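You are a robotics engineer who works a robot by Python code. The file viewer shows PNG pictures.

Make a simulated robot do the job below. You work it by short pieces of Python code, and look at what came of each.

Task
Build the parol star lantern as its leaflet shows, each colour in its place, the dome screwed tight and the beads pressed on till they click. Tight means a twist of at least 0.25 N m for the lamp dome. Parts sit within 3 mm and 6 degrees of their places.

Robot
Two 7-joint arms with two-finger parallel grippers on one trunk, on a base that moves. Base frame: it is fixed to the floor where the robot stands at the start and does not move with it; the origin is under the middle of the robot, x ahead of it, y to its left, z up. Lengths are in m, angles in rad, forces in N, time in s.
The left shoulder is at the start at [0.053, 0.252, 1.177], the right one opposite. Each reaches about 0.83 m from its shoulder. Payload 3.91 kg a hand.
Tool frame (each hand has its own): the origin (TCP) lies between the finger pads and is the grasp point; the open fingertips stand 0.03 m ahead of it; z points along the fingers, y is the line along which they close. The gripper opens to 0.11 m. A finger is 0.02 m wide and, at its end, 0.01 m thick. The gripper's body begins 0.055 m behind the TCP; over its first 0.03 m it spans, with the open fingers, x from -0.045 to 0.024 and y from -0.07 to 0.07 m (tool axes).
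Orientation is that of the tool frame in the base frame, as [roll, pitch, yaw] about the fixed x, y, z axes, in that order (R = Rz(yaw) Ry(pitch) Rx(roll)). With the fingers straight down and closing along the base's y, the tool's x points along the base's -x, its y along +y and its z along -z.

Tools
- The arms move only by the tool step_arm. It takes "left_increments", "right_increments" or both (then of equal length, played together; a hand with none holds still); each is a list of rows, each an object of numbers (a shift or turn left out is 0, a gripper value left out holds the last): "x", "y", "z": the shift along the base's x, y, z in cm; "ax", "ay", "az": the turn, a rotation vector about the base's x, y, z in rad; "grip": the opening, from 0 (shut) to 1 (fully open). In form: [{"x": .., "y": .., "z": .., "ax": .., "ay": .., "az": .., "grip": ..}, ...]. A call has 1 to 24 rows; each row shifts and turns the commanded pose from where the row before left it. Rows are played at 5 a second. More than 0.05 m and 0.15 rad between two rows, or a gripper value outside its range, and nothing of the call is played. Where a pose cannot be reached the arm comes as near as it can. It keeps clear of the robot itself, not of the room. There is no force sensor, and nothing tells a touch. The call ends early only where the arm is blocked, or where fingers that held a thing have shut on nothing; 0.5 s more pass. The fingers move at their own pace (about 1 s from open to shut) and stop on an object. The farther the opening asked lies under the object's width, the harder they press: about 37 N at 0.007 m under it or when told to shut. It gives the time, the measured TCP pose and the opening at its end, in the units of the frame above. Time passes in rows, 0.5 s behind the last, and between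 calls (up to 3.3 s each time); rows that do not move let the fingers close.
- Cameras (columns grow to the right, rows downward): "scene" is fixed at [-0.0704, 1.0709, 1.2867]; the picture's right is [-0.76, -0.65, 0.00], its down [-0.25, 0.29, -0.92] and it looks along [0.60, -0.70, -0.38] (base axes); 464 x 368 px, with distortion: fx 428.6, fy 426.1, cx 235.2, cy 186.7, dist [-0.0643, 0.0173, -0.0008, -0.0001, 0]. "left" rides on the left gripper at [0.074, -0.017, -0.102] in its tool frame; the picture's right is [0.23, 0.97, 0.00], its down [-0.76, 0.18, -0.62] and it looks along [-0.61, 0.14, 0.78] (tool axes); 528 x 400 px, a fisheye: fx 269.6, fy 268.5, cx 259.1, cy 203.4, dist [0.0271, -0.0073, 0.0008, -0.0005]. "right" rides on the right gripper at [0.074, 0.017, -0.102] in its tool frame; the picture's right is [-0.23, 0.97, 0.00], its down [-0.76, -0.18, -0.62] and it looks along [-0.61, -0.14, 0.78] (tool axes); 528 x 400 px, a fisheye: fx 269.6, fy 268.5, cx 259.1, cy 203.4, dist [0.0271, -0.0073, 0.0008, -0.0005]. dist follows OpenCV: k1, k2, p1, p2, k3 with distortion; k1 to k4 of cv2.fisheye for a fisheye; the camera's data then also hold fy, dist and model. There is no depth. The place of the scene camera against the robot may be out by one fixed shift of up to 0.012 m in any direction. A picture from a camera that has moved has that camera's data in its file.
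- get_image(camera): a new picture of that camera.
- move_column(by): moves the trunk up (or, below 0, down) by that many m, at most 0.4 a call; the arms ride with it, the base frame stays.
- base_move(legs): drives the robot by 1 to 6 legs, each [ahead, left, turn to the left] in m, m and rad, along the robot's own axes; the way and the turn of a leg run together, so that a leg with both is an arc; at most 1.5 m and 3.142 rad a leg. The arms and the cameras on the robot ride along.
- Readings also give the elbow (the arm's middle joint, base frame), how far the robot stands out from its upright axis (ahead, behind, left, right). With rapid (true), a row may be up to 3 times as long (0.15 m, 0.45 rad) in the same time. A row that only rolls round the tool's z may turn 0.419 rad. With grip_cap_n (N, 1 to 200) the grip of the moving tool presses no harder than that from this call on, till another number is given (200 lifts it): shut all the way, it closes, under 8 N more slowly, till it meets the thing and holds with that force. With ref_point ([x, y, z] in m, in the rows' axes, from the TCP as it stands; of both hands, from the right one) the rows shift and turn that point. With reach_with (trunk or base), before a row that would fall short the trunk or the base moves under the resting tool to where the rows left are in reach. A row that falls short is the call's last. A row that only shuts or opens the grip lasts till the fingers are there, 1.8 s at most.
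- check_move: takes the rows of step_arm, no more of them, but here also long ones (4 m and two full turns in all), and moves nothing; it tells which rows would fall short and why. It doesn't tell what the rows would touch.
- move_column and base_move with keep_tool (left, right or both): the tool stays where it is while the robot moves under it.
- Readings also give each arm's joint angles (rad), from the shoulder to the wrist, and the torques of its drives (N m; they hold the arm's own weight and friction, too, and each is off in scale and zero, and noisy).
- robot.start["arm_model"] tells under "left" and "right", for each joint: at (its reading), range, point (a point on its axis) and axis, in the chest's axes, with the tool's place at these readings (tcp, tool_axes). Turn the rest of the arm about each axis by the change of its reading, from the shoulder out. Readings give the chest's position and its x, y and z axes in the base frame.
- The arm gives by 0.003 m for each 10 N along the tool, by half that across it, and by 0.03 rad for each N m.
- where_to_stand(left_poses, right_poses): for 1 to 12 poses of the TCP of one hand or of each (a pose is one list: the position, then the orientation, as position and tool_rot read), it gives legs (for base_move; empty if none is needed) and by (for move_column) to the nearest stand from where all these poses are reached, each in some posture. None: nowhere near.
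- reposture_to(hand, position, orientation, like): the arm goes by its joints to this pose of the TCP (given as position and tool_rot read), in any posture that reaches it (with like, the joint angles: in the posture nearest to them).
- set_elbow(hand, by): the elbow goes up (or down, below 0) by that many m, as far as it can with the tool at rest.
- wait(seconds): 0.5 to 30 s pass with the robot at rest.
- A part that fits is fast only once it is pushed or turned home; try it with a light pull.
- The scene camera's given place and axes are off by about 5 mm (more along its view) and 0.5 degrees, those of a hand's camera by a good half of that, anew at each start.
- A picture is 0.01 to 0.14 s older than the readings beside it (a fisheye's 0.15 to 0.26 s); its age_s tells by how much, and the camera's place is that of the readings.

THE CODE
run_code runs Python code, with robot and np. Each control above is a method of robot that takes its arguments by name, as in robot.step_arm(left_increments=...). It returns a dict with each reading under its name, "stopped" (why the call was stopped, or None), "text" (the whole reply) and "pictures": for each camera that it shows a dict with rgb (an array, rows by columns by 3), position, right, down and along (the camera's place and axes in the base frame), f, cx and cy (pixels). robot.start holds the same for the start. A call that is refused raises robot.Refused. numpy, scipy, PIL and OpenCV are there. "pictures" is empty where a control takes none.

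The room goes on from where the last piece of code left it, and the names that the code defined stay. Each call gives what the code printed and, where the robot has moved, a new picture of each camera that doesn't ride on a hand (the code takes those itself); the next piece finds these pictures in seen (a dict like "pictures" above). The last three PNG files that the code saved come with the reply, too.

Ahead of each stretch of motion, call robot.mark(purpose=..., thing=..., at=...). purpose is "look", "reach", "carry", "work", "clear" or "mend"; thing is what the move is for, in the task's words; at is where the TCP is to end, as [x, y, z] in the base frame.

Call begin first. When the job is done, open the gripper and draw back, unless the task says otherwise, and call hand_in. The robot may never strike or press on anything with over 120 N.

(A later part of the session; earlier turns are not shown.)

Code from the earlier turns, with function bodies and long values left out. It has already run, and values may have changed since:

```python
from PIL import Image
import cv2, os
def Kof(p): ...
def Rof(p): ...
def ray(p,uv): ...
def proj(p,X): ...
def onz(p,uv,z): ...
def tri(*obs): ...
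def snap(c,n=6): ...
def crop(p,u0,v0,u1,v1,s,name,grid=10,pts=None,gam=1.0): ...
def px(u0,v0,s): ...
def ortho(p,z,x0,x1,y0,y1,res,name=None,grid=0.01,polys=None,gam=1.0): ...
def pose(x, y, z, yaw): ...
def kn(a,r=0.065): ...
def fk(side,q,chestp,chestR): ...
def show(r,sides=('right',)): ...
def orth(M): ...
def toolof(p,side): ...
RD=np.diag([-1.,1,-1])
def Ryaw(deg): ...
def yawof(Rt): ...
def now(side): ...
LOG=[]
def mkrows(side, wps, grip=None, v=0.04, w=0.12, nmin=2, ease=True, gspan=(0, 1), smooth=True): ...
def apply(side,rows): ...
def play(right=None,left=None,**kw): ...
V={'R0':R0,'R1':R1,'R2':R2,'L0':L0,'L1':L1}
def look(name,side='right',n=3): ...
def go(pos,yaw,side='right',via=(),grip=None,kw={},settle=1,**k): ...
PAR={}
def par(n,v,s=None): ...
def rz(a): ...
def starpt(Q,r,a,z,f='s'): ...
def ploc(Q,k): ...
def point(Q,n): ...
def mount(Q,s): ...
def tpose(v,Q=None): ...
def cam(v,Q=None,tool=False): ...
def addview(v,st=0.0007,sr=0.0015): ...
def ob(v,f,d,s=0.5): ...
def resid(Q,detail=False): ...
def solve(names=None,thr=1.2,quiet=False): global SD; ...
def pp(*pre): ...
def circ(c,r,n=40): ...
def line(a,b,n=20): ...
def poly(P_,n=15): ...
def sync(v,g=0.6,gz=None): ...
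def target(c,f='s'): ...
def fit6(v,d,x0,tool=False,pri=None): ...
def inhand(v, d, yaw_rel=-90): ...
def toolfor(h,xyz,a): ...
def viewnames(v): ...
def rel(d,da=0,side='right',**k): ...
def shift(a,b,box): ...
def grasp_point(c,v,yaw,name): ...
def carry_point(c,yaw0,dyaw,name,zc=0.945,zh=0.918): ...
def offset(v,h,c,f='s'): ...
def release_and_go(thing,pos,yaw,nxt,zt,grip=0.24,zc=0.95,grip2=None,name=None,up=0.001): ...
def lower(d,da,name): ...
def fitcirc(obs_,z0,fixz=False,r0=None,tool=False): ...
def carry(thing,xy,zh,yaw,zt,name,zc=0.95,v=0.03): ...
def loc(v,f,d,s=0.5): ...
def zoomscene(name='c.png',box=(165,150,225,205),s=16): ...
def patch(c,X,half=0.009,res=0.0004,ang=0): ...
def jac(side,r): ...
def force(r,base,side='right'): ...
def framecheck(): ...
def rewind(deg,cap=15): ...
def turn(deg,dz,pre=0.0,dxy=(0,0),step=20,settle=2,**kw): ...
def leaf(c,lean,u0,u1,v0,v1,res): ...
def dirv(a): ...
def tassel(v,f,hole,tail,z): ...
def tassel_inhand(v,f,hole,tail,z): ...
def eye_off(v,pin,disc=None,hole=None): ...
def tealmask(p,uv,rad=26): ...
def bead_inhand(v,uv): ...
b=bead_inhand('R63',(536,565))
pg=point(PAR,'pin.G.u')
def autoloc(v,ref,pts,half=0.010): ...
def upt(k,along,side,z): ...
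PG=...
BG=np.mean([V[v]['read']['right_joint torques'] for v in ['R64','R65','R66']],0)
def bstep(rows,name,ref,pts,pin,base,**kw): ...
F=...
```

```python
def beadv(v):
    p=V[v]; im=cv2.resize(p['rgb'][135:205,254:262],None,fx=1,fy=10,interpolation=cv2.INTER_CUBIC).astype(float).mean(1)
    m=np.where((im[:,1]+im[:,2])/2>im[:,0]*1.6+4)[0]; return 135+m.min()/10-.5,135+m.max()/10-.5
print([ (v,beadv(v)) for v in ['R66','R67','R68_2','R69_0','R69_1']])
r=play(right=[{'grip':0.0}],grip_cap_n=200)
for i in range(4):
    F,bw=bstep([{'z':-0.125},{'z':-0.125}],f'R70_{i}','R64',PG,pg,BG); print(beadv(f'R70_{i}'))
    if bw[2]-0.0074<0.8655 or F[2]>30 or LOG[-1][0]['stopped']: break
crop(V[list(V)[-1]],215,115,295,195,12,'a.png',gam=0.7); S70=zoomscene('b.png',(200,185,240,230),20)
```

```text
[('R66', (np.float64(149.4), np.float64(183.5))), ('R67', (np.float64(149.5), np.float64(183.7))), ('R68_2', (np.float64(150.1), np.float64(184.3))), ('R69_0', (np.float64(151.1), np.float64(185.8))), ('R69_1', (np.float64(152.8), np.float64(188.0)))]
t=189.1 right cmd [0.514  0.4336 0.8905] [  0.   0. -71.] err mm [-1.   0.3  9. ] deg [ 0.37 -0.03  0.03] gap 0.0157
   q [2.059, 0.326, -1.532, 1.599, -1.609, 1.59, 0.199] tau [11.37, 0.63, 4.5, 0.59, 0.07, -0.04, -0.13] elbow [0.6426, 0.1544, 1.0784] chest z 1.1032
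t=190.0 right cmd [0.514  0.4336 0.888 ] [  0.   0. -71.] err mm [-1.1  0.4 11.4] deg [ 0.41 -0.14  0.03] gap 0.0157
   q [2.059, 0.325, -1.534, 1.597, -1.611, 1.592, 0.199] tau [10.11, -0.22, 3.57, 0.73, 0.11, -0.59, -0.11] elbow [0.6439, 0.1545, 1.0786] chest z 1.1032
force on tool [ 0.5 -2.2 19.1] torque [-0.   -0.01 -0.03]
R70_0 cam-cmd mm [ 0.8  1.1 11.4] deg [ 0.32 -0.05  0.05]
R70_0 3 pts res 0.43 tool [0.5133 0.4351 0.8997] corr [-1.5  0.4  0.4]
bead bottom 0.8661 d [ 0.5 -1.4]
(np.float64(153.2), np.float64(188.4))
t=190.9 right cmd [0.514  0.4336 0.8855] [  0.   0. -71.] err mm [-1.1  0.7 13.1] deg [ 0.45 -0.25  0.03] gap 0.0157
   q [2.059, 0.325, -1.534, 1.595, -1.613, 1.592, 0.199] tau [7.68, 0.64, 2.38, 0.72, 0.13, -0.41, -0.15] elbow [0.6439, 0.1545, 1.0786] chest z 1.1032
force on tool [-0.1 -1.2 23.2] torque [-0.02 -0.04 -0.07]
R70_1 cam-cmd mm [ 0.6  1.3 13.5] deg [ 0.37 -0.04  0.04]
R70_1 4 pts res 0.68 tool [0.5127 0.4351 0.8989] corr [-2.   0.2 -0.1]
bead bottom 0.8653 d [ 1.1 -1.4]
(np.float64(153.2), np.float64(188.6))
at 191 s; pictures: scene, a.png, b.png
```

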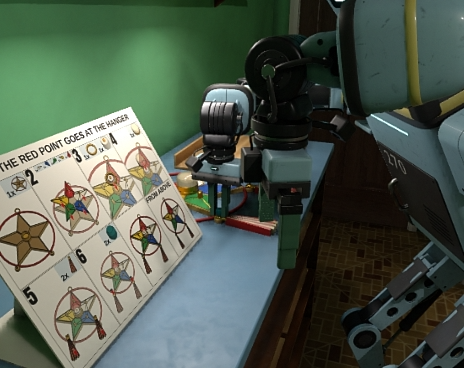

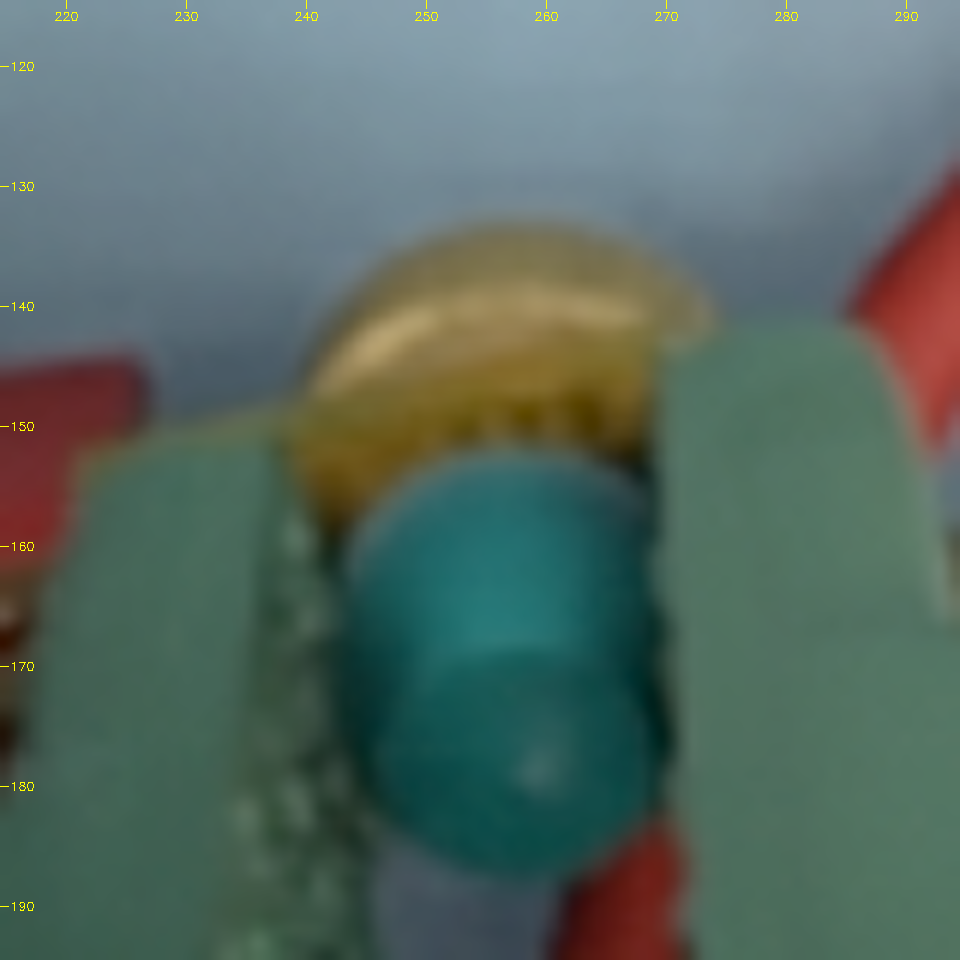

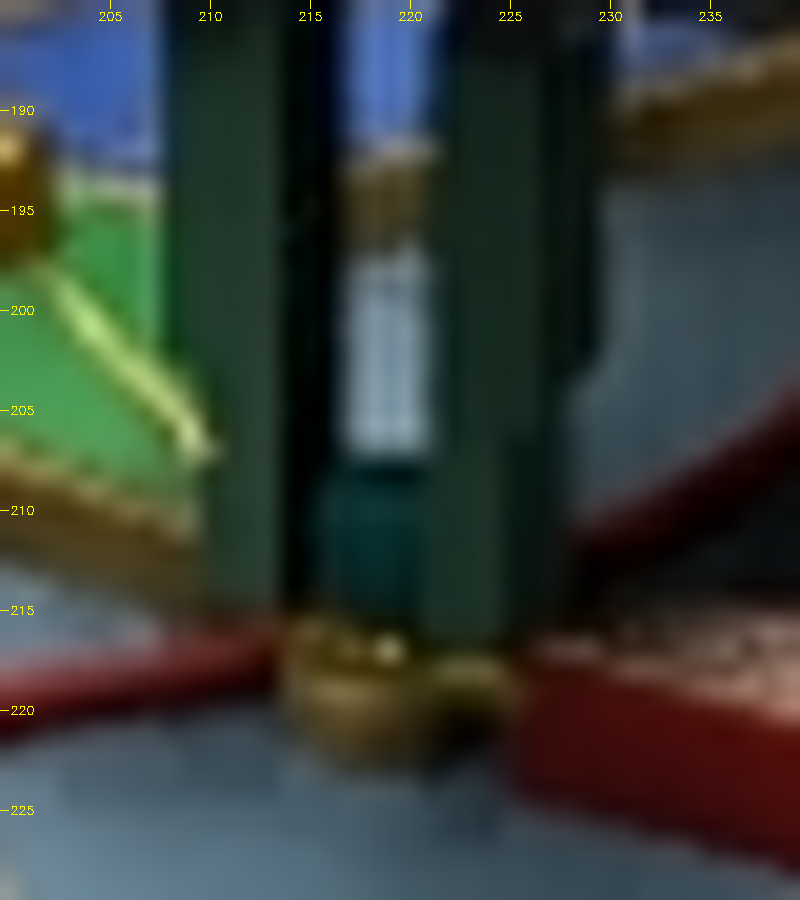

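```python
S=zoomscene('s.png',(200,185,240,230),18)
p=snap('right',3); crop(p,195,100,325,230,7,'r.png',10)
p=snap('left',3); crop(p,0,0,528,400,2,'l.png',50)
```

```text
at 191 s; pictures: s.png, r.png, l.png
```

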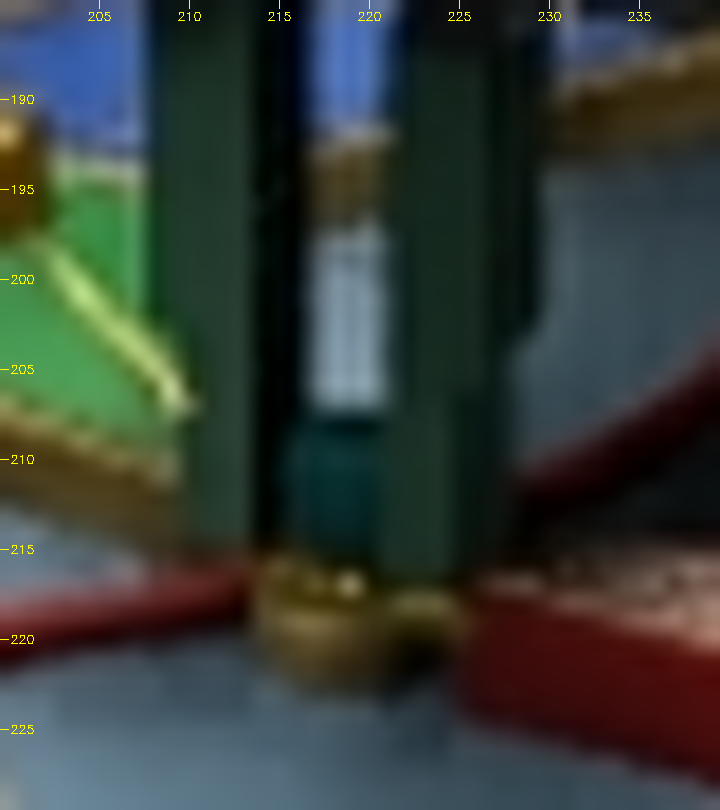

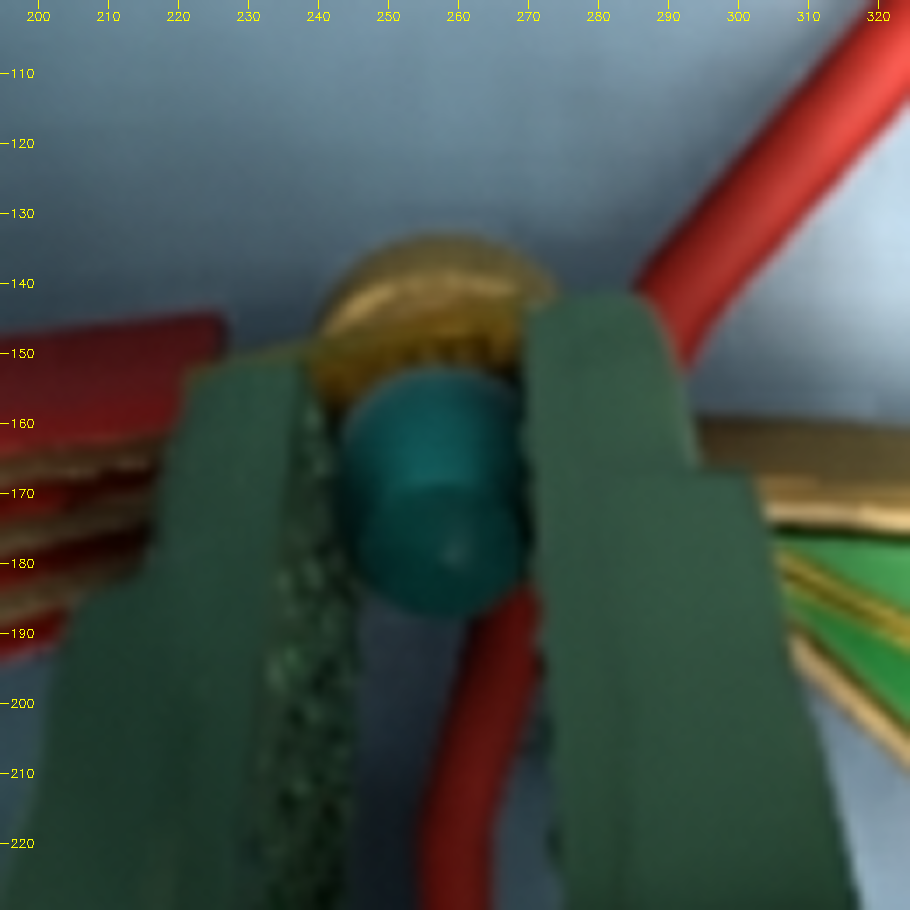

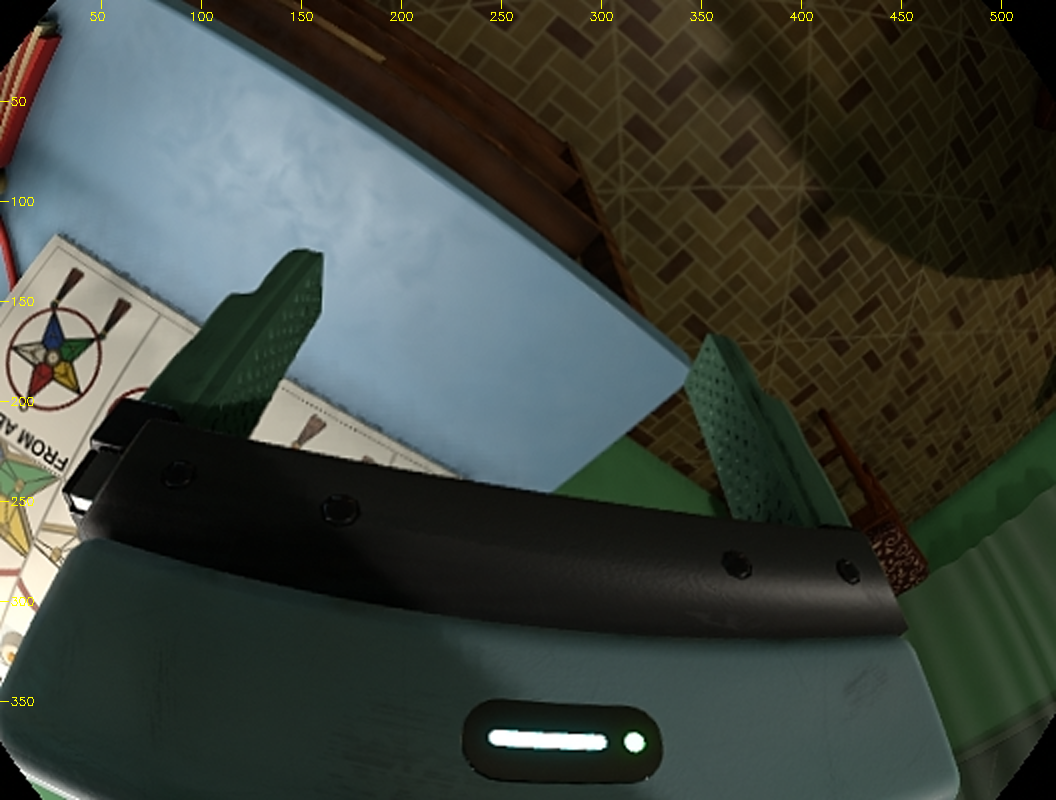

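```python
import io,contextlib
for v in ['R64','R65','R66','R67','R68_0','R68_1','R68_2','R69_0','R69_1','R70_0','R70_1']:
    p=V[v]
    with contextlib.redirect_stdout(io.StringIO()):
        F=force(p['read'],BG)
    try: t=tpose(v)[0]
    except Exception as e: t=None
    print(v,'cmd',p['cmd'][0][2].round(4),'read',p['read']['right_position'],'vis',t,'F',F[:3].round(1),'bead',np.round(beadv(v),1),'gap',p['read']['right_finger_gap'])
ims=[]
for v in ['R66','R67','R68_0','R68_2','R69_1','R70_1']:
    ims.append(cv2.resize(V[v]['rgb'][120:200,225:290],None,fx=6,fy=6,interpolation=cv2.INTER_CUBIC))
im=np.vstack([np.hstack(ims[:3]),np.hstack(ims[3:])]).astype(float)
Image.fromarray((255*(np.clip(im,0,255)/255)**0.6).astype(np.uint8)).save('m.png')
```

```text
R64 cmd 0.928 read [0.5166, 0.4355, 0.9279] vis [0.5173 0.4362 0.9292] F [ 0.   0.  -0.1] bead [149.2 182.3] gap 0.0165
R65 cmd 0.913 read [0.5112, 0.4325, 0.9121] vis [0.5118 0.432  0.9141] F [-0.1 -0.  -0. ] bead [149.7 183.7] gap 0.0165
R66 cmd 0.912 read [0.5135, 0.4335, 0.9111] vis [0.5132 0.4346 0.9122] F [0.1 0.  0.2] bead [149.4 183.5] gap 0.0165
R67 cmd 0.907 read [0.5143, 0.4343, 0.9061] vis [0.5134 0.4343 0.9077] F [-1.   2.4  1.3] bead [149.5 183.7] gap 0.0165
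R68_0 cmd 0.9025 read [0.5137, 0.434, 0.9032] vis [0.5129 0.4346 0.9044] F [-0.9  0.8  3.3] bead [149.9 184.4] gap 0.0162
R68_1 cmd 0.8995 read [0.5136, 0.434, 0.9032] vis [0.5129 0.4346 0.9044] F [ 0.  -0.5  8.5] bead [150.  184.3] gap 0.0162
R68_2 cmd 0.8965 read [0.5136, 0.434, 0.9031] vis [0.513  0.4347 0.9043] F [ 0.4 -1.6 14. ] bead [150.1 184.3] gap 0.0162
R69_0 cmd 0.8935 read [0.5127, 0.4344, 0.9008] vis [0.5133 0.4349 0.9028] F [-0.9 -0.3 16.7] bead [151.1 185.8] gap 0.0162
R69_1 cmd 0.8905 read [0.5131, 0.4339, 0.8997] vis [0.5131 0.4347 0.9006] F [-1.1 -0.4 16.6] bead [152.8 188. ] gap 0.0162
R70_0 cmd 0.888 read [0.5129, 0.434, 0.8994] vis [0.5133 0.4351 0.8997] F [ 0.5 -2.2 19.1] bead [153.2 188.4] gap 0.0157
R70_1 cmd 0.8855 read [0.5129, 0.4343, 0.8986] vis [0.5127 0.4351 0.8989] F [-0.1 -1.2 23.2] bead [153.2 188.6] gap 0.0157
at 191 s; pictures: m.png
```

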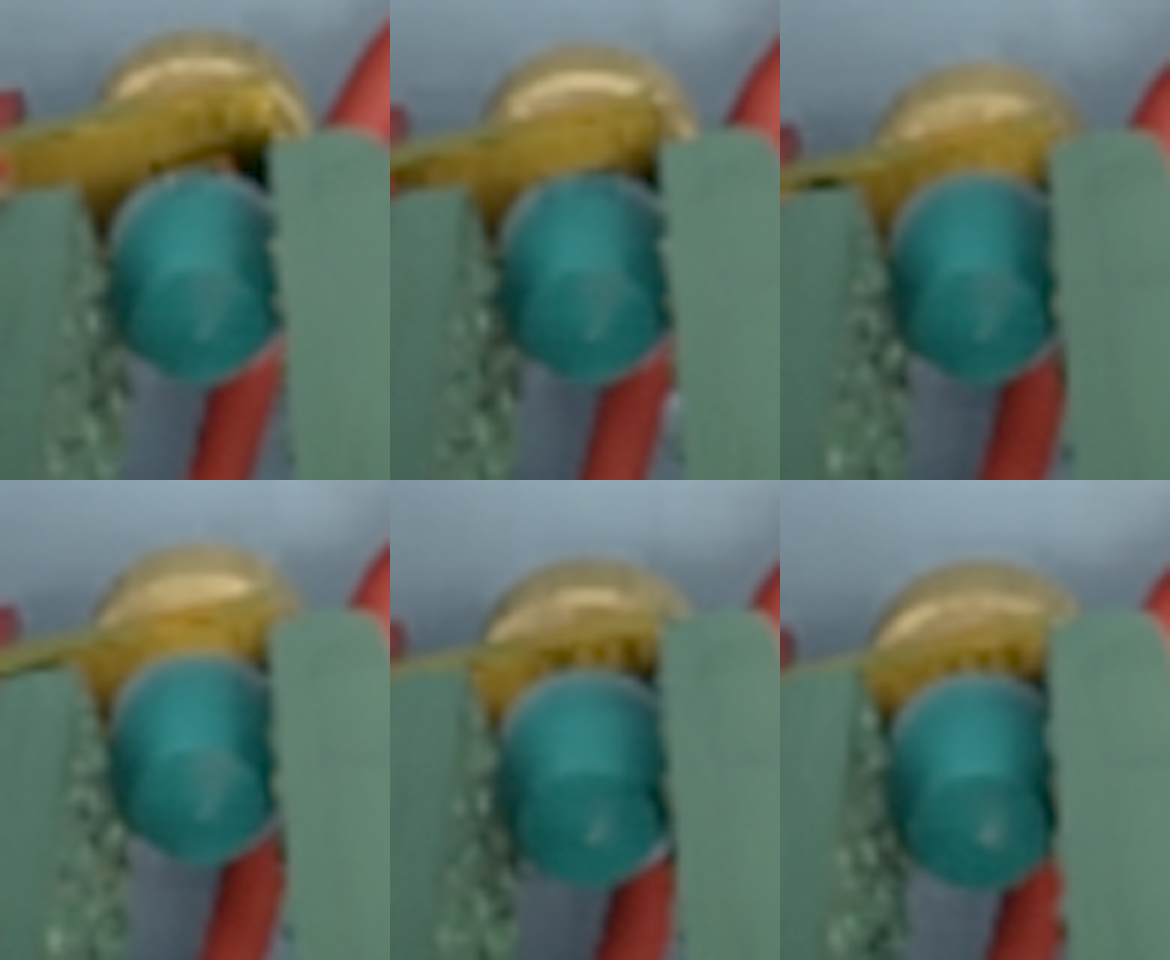

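```python
ims=[]
names=['R55','R56','R57','R58','R59','R60','R61','R62','R63','R64','R65','R66']
for v in names:
    print(v,V[v]['cmd'][0],yawof(V[v]['cmd'][1]).round(1))
    ims.append(cv2.resize(V[v]['rgb'][100:200,205:305],None,fx=3.5,fy=3.5,interpolation=cv2.INTER_CUBIC))
im=np.vstack([np.hstack(ims[i:i+4]) for i in (0,4,8)]).astype(float)
Image.fromarray((255*(np.clip(im,0,255)/255)**0.7).astype(np.uint8)).save('m.png')
crop(V['R64'],205,100,305,200,10,'a.png',10,gam=0.7)
```

```text
R55 [0.4588 0.4134 0.8842] [   0.     0.  -159.9]
R56 [0.6293 0.0658 0.922 ] [  0.    0.  113.2]
R57 [0.6291 0.0678 0.8942] [  0.    0.  112.5]
R58 [0.5177 0.2323 0.906 ] [   0.     0.  -161.3]
R59 [0.5188 0.2337 0.8912] [   0.     0.  -161.3]
R60 [0.5186 0.2339 0.884 ] [   0.     0.  -161.3]
R61 [ 0.736  -0.1895  0.918 ] [  0.   0. -71.]
R62 [ 0.7358 -0.189   0.8948] [  0.   0. -71.]
R63 [ 0.7351 -0.1893  0.8948] [  0.   0. -71.]
R64 [0.5156 0.4341 0.928 ] [  0.   0. -71.]
R65 [0.512  0.4319 0.913 ] [  0.   0. -71.]
R66 [0.5138 0.4336 0.912 ] [  0.   0. -71.]
at 191 s; pictures: m.png, a.png
```

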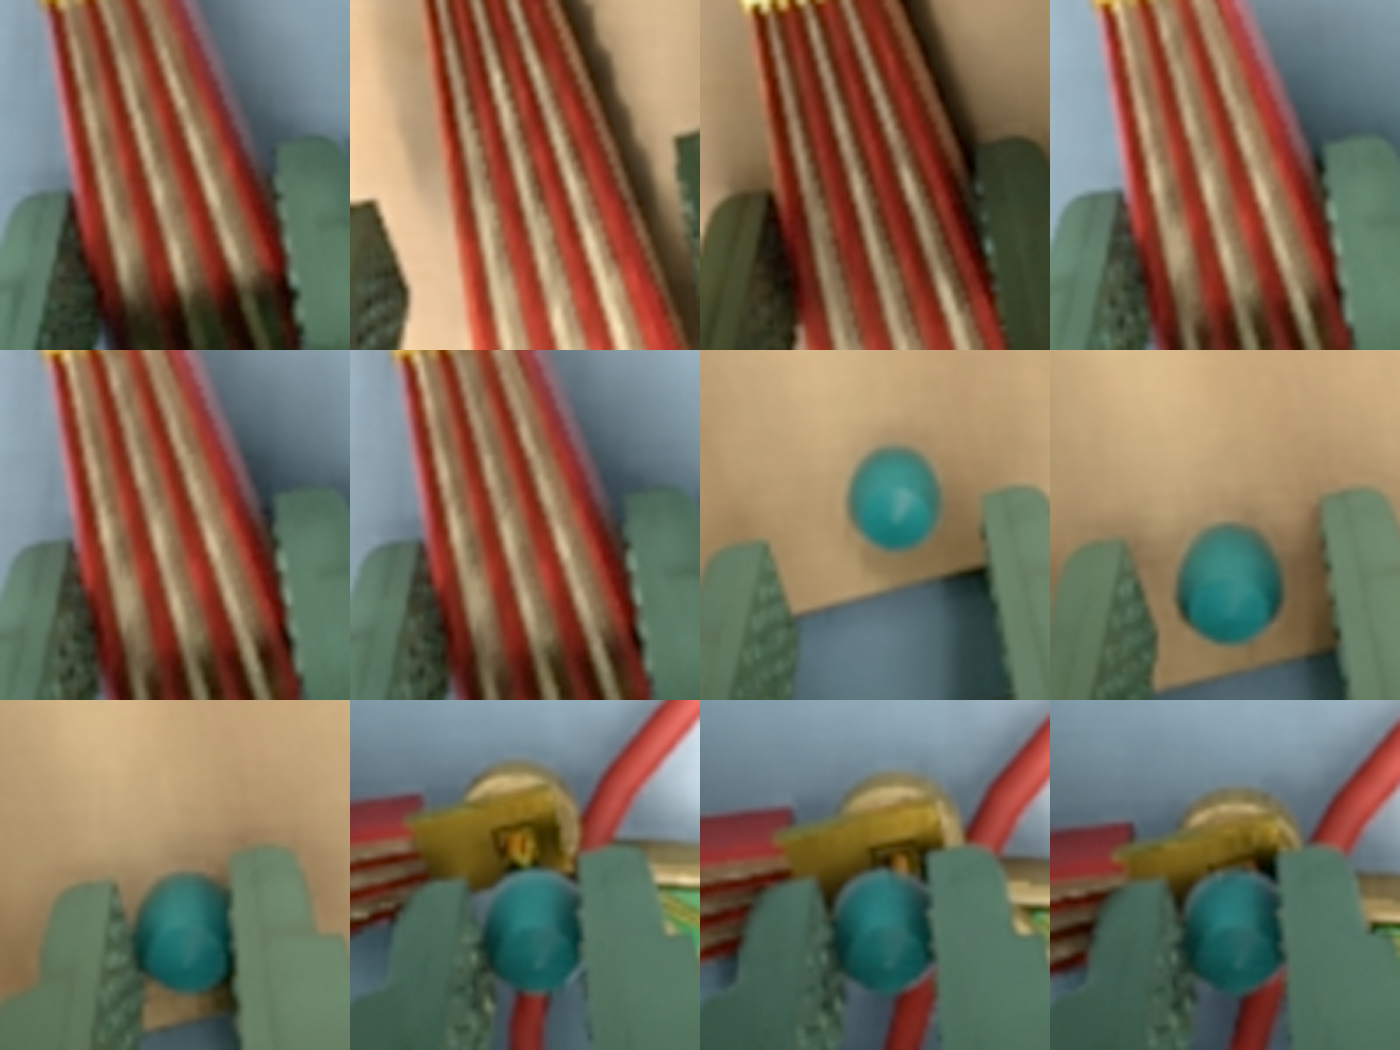

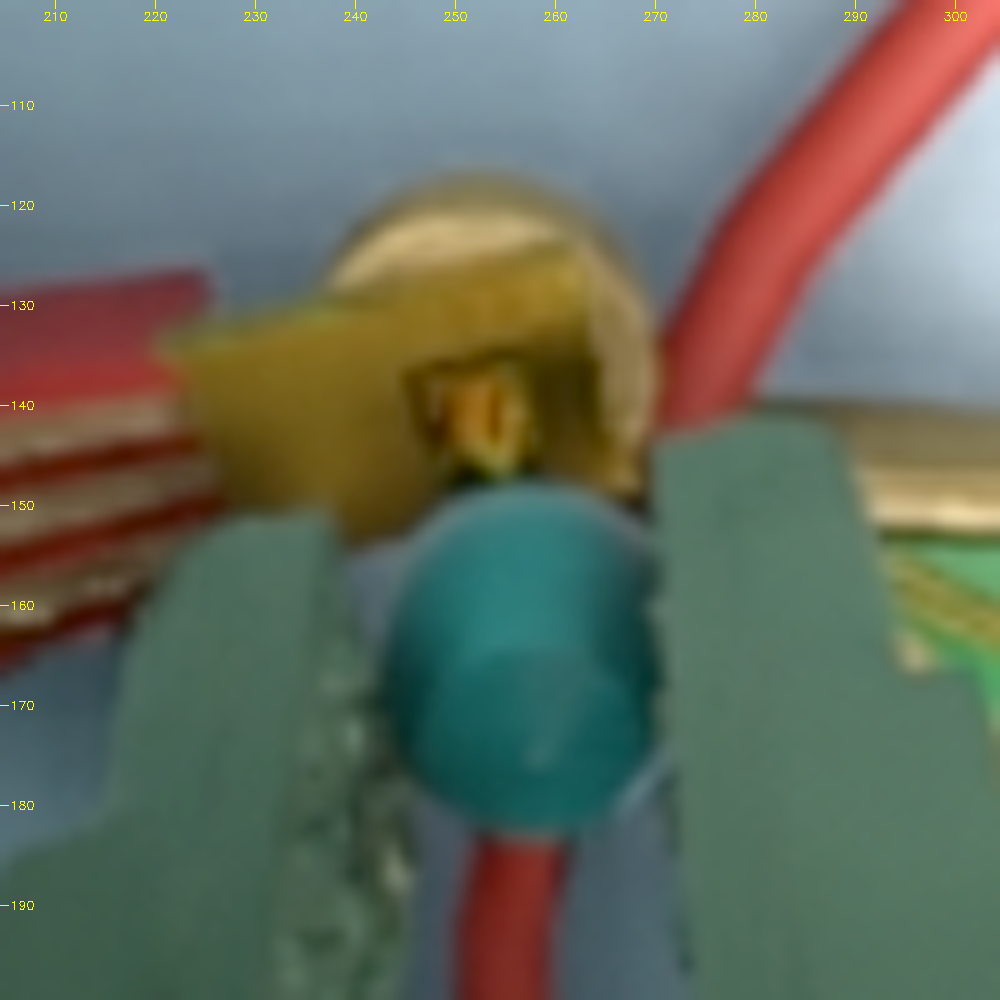

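```python
pG=np.array([0.5135,0.4342,0.868]); pB=np.r_[point(PAR,'pin.B.u')[:2],0.868]
L=[]
for v,p in V.items():
    if not isinstance(p,dict) or p.get('side')!='right': continue
    for nm,X_ in (('G',pG),('B',pB)):
        try: c=cam(v)
        except Exception: c=p
        d=X_-np.array(c['position']); 
        if d@np.array(c['along'])<0.03: continue
        uv=proj(c,X_)
        if 20<uv[0]<508 and 15<uv[1]<230 and np.linalg.norm(d)<0.3:
            L.append((v,nm,uv,np.linalg.norm(d),np.degrees(np.arctan2(np.hypot(d[0],d[1]),-d[2]))))
L.sort(key=lambda x:-np.sin(np.radians(x[4]))/x[3])
ims=[]
for v,nm,uv,d,a in [l for l in L if not l[0].startswith(('R6','R7')) or len(l[0])==2][:24]:
    print(v,nm,uv.round(),round(d,3),round(a))
    M=np.float32([[7,0,-7*uv[0]+120],[0,7,-7*uv[1]+120]])
    im=cv2.warpAffine(np.asarray(V[v]['rgb']).astype(np.float32),M,(240,240),flags=cv2.INTER_CUBIC)
    im=(255*(np.clip(im,0,255)/255)**0.7).astype(np.uint8); cv2.putText(im,v+nm,(3,14),0,0.5,(255,255,0)); ims.append(im)
while len(ims)%6: ims.append(ims[-1]*0)
Image.fromarray(np.vstack([np.hstack(ims[i:i+6]) for i in range(0,len(ims),6)])).save('m.png')
```

```text
R16 B [119. 170.] 0.188 42
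R33 G [24. 67.] 0.208 46
R20 G [408. 129.] 0.177 37
R32 G [34. 65.] 0.212 44
R48 G [478. 140.] 0.229 49
R39 B [37. 59.] 0.21 44
R46 G [474. 139.] 0.231 48
R47_0 B [ 55. 172.] 0.24 51
R49 B [ 73. 205.] 0.249 53
R15 B [124. 161.] 0.199 40
R44 B [ 47. 147.] 0.235 49
R43 G [473. 139.] 0.234 48
R19 G [400. 129.] 0.188 36
R38 B [45. 54.] 0.218 42
R23 G [112. 223.] 0.263 52
R37 B [53. 55.] 0.224 41
R42 G [458. 126.] 0.249 44
R55 G [222.  59.] 0.12 11
R54 G [223.  58.] 0.126 11
R59 B [225.  57.] 0.127 10
R53 G [222.  53.] 0.131 10
R3b B [347.  43.] 0.245 18
R3 B [346.  43.] 0.245 18
R52 G [222.  50.] 0.14 10
at 191 s; pictures: m.png
```

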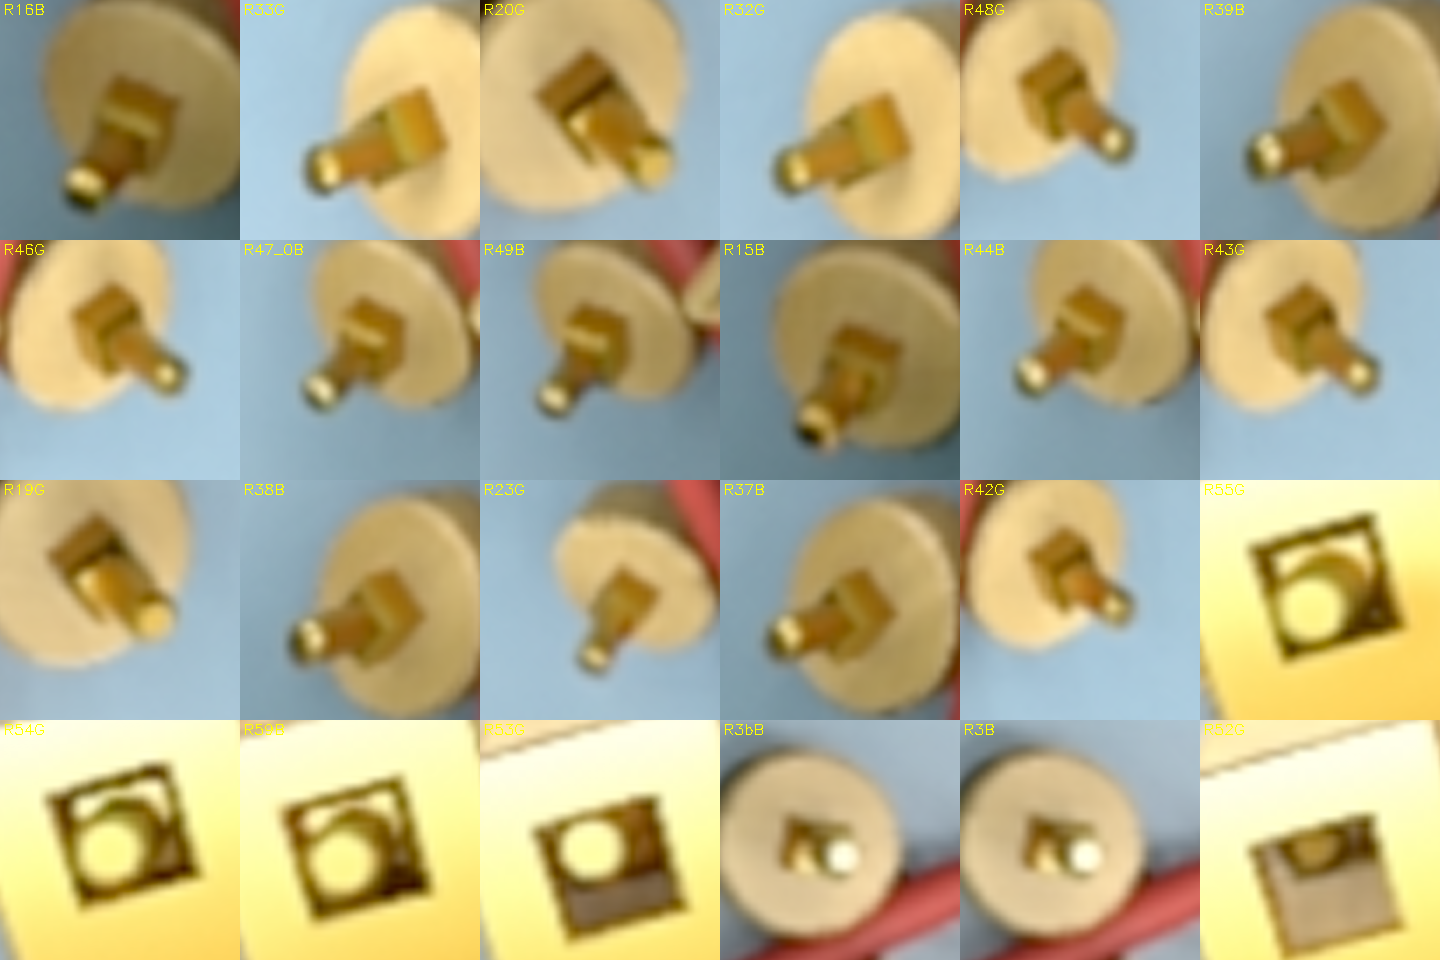

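```python
robot.mark(purpose='work',thing='first bead',at=[0.5135,0.4342,0.896])
F,bw=bstep([{'z':-0.2},{'z':-0.2}],'R71','R64',PG,pg if len(pg)==3 else np.r_[pg,0.877],BG)
print(beadv('R71'))
ims=[]
for v in ['R68_2','R70_1','R71']:
    ims.append(cv2.resize(V[v]['rgb'][120:200,225:290],None,fx=7,fy=7,interpolation=cv2.INTER_CUBIC))
im=np.hstack(ims).astype(float)
Image.fromarray((255*(np.clip(im,0,255)/255)**0.6).astype(np.uint8)).save('m.png')
S=zoomscene('s.png',(200,185,240,230),18)
```

```text
t=191.9 right cmd [0.514  0.4336 0.8815] [  0.   0. -71.] err mm [-0.1  0.4 15.7] deg [ 0.45 -0.06 -0.02] gap 0.0157
   q [2.056, 0.325, -1.534, 1.595, -1.614, 1.59, 0.199] tau [5.86, -0.01, 0.6, 0.2, 0.06, -0.42, -0.1] elbow [0.6461, 0.1555, 1.0807] chest z 1.1032
force on tool [-0.4 -1.9 28. ] torque [ 0.04 -0.04 -0.02]
R71 cam-cmd mm [-0.4  0.  17.6] deg [ 0.5  -0.14 -0.  ]
R71 4 pts res 1.25 tool [0.5127 0.4349 0.8975] corr [-0.9  1.3 -1.6]
bead bottom 0.8639 d [ 1.3 -1.2]
(np.float64(153.6), np.float64(188.5))
at 192 s; pictures: scene, m.png, s.png
```

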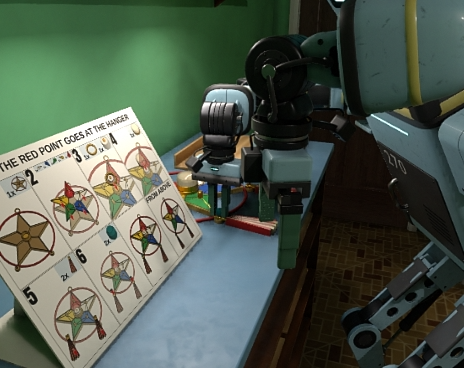

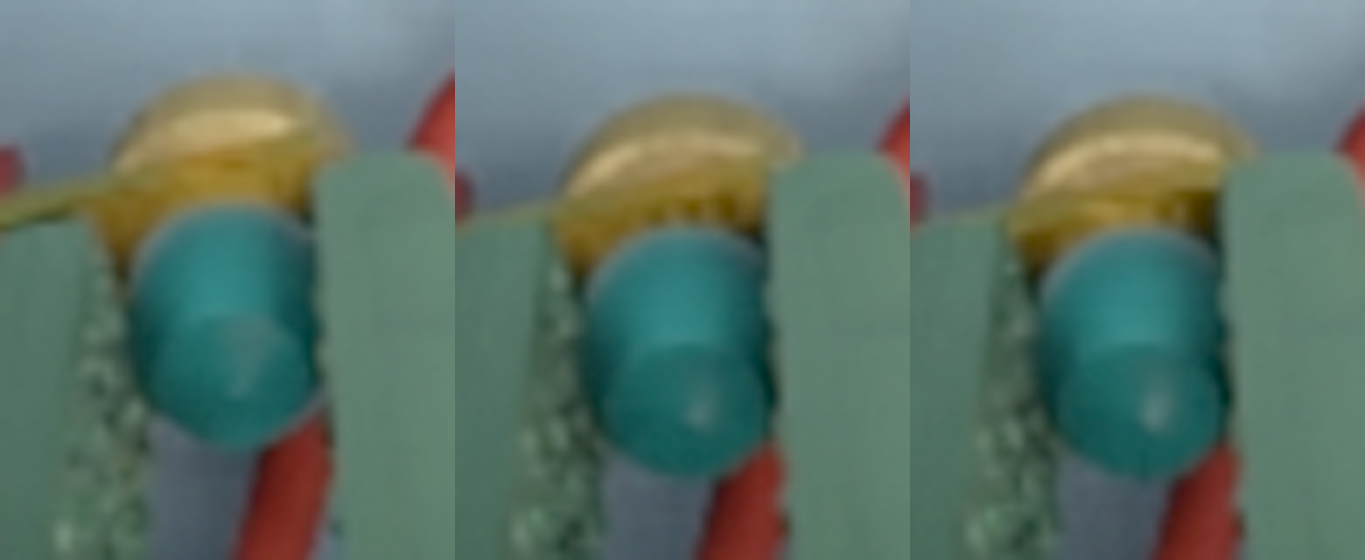

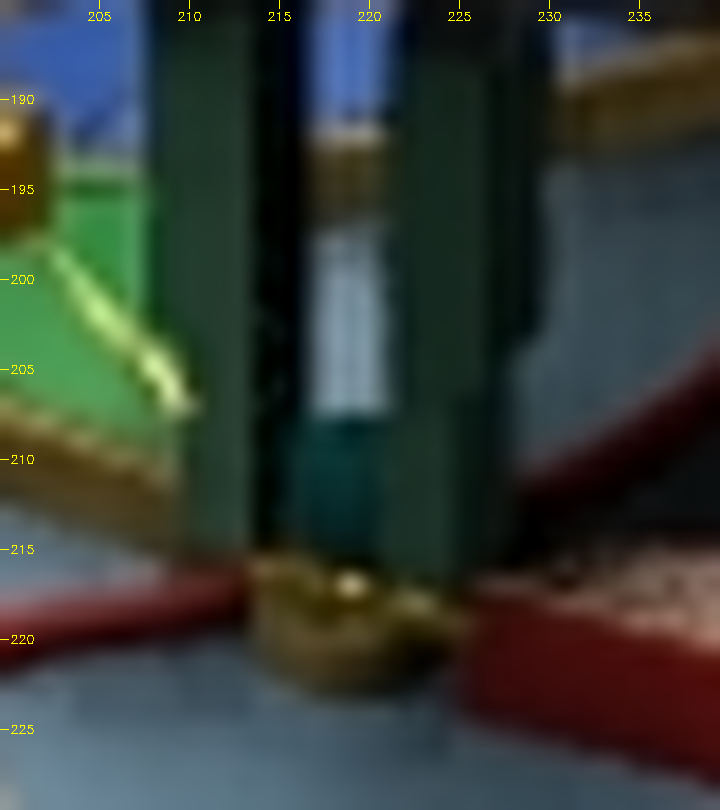

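```python
robot.mark(purpose='work',thing='first bead',at=[0.5135,0.4342,0.901])
pg3=pg if len(pg)==3 else np.r_[pg,0.877]
SS=[snap('scene',8)]
F,bw=bstep([{'z':0.6},{'z':0.6},{'z':0.35}],'R72','R64',PG,pg3,BG); print(beadv('R72')); SS.append(snap('scene',8))
F,bw=bstep([{'z':0.2},{'z':0.2},{'z':0.1}],'R73','R64',PG,pg3,BG); print(beadv('R73')); SS.append(snap('scene',8))
def strip(ps,box,s,name,gam=0.6):
    im=np.hstack([cv2.resize(np.asarray(p['rgb'])[box[1]:box[3],box[0]:box[2]].astype(np.float32),None,fx=s,fy=s,interpolation=cv2.INTER_CUBIC) for p in ps])
    Image.fromarray((255*(np.clip(im,0,255)/255)**gam).astype(np.uint8)).save(name)
strip([V[v] for v in ['R71','R72','R73']],(225,120,290,200),7,'m.png')
strip(SS,(205,198,235,230),16,'s.png')
```

```text
t=193.0 right cmd [0.514  0.4336 0.897 ] [  0.   0. -71.] err mm [-2.3  0.7  1. ] deg [ 0.42  0.18 -0.02] gap 0.0157
   q [2.058, 0.328, -1.531, 1.6, -1.609, 1.592, 0.199] tau [16.86, 1.42, 8.26, 0.84, 0.09, 0.48, -0.1] elbow [0.644, 0.1504, 1.0806] chest z 1.1022
force on tool [-2.1  2.7  2.6] torque [-0.    0.03 -0.02]
R72 cam-cmd mm [-1.  -0.1  2. ] deg [0.38 0.23 0.03]
R72 4 pts res 0.78 tool [0.5132 0.4352 0.8997] corr [0.2 1.7 0.7]
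bead bottom 0.8661 d [ 0.7 -1.5]
(np.float64(153.4), np.float64(188.7))
t=194.1 right cmd [0.514  0.4336 0.902 ] [  0.   0. -71.] err mm [-0.1  0.9 -1.4] deg [0.17 0.22 0.03] gap 0.0157
   q [2.061, 0.326, -1.529, 1.597, -1.604, 1.599, 0.199] tau [20.27, -0.51, 10.52, 0.91, 0.12, -0.18, -0.06] elbow [0.6412, 0.1539, 1.0805] chest z 1.1023
force on tool [-0.2 -0.4 -3.3] torque [0.03 0.04 0.02]
R73 cam-cmd mm [ 0.1  0.5 -0.6] deg [0.14 0.15 0.  ]
R73 4 pts res 0.75 tool [0.5133 0.4352 0.9009] corr [-0.8  1.1 -0.4]
bead bottom 0.8673 d [ 0.6 -1.4]
(np.float64(153.4), np.float64(188.8))
at 194 s; pictures: scene, m.png, s.png
```

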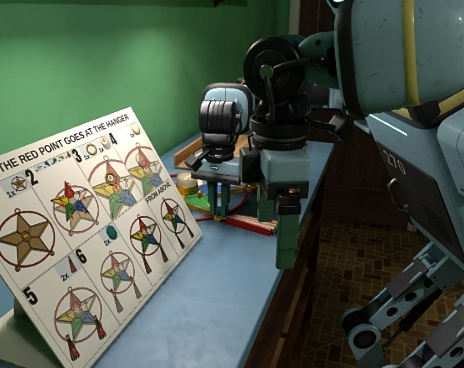

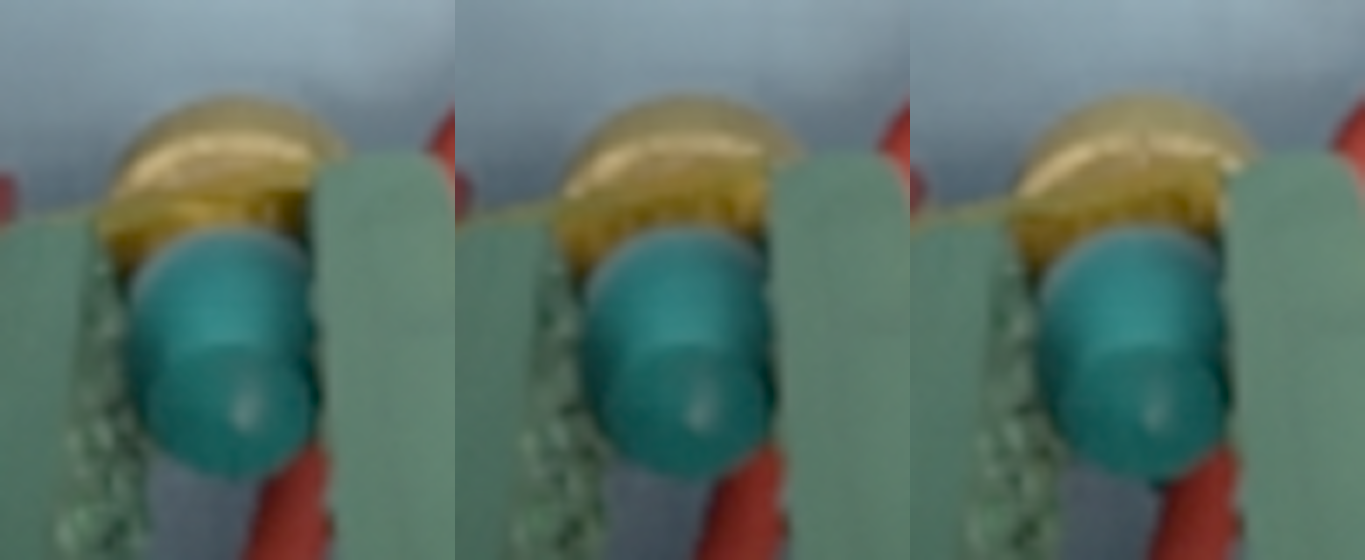

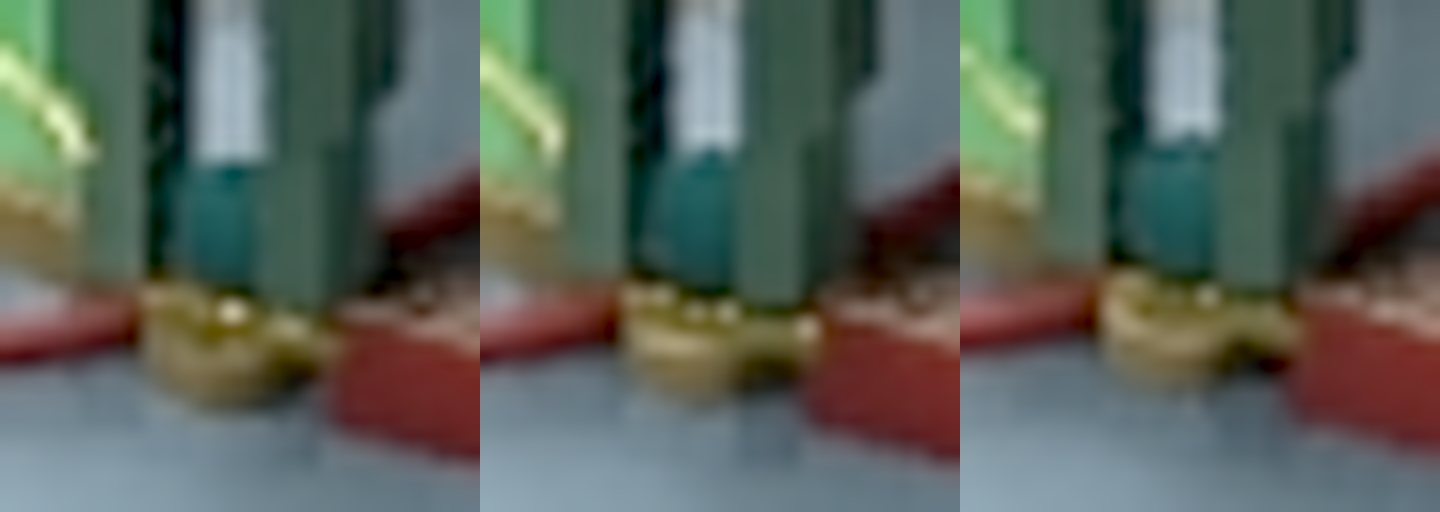

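```python
from scipy.ndimage import map_coordinates, gaussian_filter1d
import matplotlib
def prof(v,u0=255,u1=259):
    im=np.asarray(V[v]['rgb']).astype(float); vs=np.arange(120,200,0.1)
    P_=np.stack([np.mean([map_coordinates(im[:,:,c],[vs,np.full_like(vs,u)],order=3) for u in np.arange(u0,u1+.1,.5)],0) for c in range(3)],1)
    return vs,P_
for v in ['R66','R67','R68_0','R68_1','R68_2','R69_0','R69_1','R70_0','R70_1','R71','R72','R73']:
    vs,P_=prof(v)
    B_=P_[:,2]; Rr=P_[:,0]
    def edge(sig,a,b_,sgn):
        g=np.gradient(gaussian_filter1d(sig,4))*sgn; m=(vs>a)&(vs<b_); i=np.argmax(np.where(m,g,-9)); return vs[i]
    e1=edge(Rr-B_,122,137,1); bb=beadv(v); e2=edge(B_,bb[0]-4,bb[0]+3,1); e3=edge(P_[:,1]-Rr,bb[1]-4,bb[1]+4,-1)
    print(v,'post edge',round(e1,1),'bead low',round(e2,1),'bead top',round(e3,1),'diffs',round(e2-e1,1),round(e3-e1,1))
print({k:round(x,4) for k,x in PAR.items() if not k.startswith('R') and ('pin' in k or 'post' in k or '.' not in k)})
```

```text
Traceback (most recent call last):
  File "code92", line 2, in <module>
    import matplotlib
ModuleNotFoundError: No module named 'matplotlib'
at 194 s; pictures: none, as the robot has not moved
```

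```python
def prof(v,u0=255,u1=259):
    im=np.asarray(V[v]['rgb']).astype(float); vs=np.arange(120,200,0.1)
    P_=np.stack([np.mean([map_coordinates(im[:,:,c],[vs,np.full_like(vs,u)],order=3) for u in np.arange(u0,u1+.1,.5)],0) for c in range(3)],1)
    return vs,P_
def edges(v,lo=122,hi=137):
    vs,P_=prof(v)
    B_=P_[:,2]; Rr=P_[:,0]
    def edge(sig,a,b_,sgn):
        g=np.gradient(gaussian_filter1d(sig,4))*sgn; m=(vs>a)&(vs<b_); i=np.argmax(np.where(m,g,-9)); return vs[i]
    e1=edge(Rr-B_,lo,hi,1); bb=beadv(v); e2=edge(B_,bb[0]-4,bb[0]+3,1); e3=edge(P_[:,1]-Rr,bb[1]-4,bb[1]+4,-1)
    print(v,'post edge',round(e1,1),'bead low',round(e2,1),'bead top',round(e3,1),'diffs',round(e2-e1,1),round(e3-e1,1)); return e1,e2,e3
E={v:edges(v) for v in ['R66','R67','R68_0','R68_1','R68_2','R69_0','R69_1','R70_0','R70_1','R71','R72','R73']}
print({k:round(x,4) for k,x in PAR.items() if not k.startswith('R') and ('pin' in k or 'post' in k or '.' not in k)})
```

```text
R66 post edge 124.6 bead low 147.9 bead top 183.4 diffs 23.3 58.8
R67 post edge 127.0 bead low 148.7 bead top 183.7 diffs 21.7 56.7
R68_0 post edge 130.0 bead low 147.7 bead top 183.4 diffs 17.7 53.4
R68_1 post edge 130.0 bead low 147.9 bead top 183.5 diffs 17.9 53.5
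R68_2 post edge 130.3 bead low 147.7 bead top 183.6 diffs 17.4 53.3
R69_0 post edge 131.3 bead low 149.2 bead top 185.0 diffs 17.9 53.7
R69_1 post edge 132.7 bead low 151.1 bead top 187.1 diffs 18.4 54.4
R70_0 post edge 132.9 bead low 151.7 bead top 187.5 diffs 18.8 54.6
R70_1 post edge 133.1 bead low 151.8 bead top 187.7 diffs 18.7 54.6
R71 post edge 133.3 bead low 151.6 bead top 187.6 diffs 18.3 54.3
R72 post edge 133.2 bead low 151.9 bead top 187.8 diffs 18.7 54.6
R73 post edge 133.0 bead low 151.8 bead top 187.8 diffs 18.8 54.8
{'righttx': -0.0005, 'rightrx': -0.0035, 'rightty': 0.0007, 'rightry': 0.0009, 'righttz': 0.001, 'rightrz': -0.0023, 'lefttx': -0.0003, 'leftrx': -0.0057, 'leftty': 0.0016, 'leftry': -0.0045, 'lefttz': -0.0003, 'leftrz': -0.0024, 'sx': 0.6699, 'sy': 0.3839, 'sa': 0.3328, 'zr': 0.8663, 'zp': 0.8615, 'zpin': 0.8772, 'zh': 0.8827, 'pa': 0.0644, 'pxs': -0.0192, 'pw': 0.0331, 'pxi': -0.0455, 'pwi': 0.0143, 'ze': 0.8677, 'zk': 0.8926, 'fw': 0.0093, 'fe': 0.0009, 'fz': 0.03, 'fx': 0.0003, 'whitex': 0.8993, 'whitey': 0.0292, 'whitea': -1.2191, 'redx': 0.8105, 'redy': 0.1166, 'reda': 0.3925, 'greenx': 0.7808, 'greeny': 0.1883, 'greena': 0.3942, 'yellowx': 0.9332, 'yellowy': -0.0796, 'yellowa': 3.4321, 'bluex': 0.7491, 'bluey': -0.0006, 'bluea': -1.4801, 'L0tx': 0.0004, 'L0rx': -0.0007, 'L0ty': -0.0007, 'L0ry': -0.0009, 'L0tz': 0.0005, 'L0rz': -0.0003, 'flamex': 0.8119, 'flamey': -0.1347, 'flamez': 0.8902, 'ux': 0.6695, 'uy': 0.3844, 'ua': 0.3219}
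at 194 s; pictures: none, as the robot has not moved
```

```python
crop(V['R33'],0,42,50,92,18,'a.png',5,gam=1.0)
crop(V['R20'],380,102,430,152,18,'b.png',5,gam=1.0)
crop(V['R72'],230,125,295,195,14,'c.png',5,gam=0.6)
```

```text
at 194 s; pictures: a.png, b.png, c.png
```

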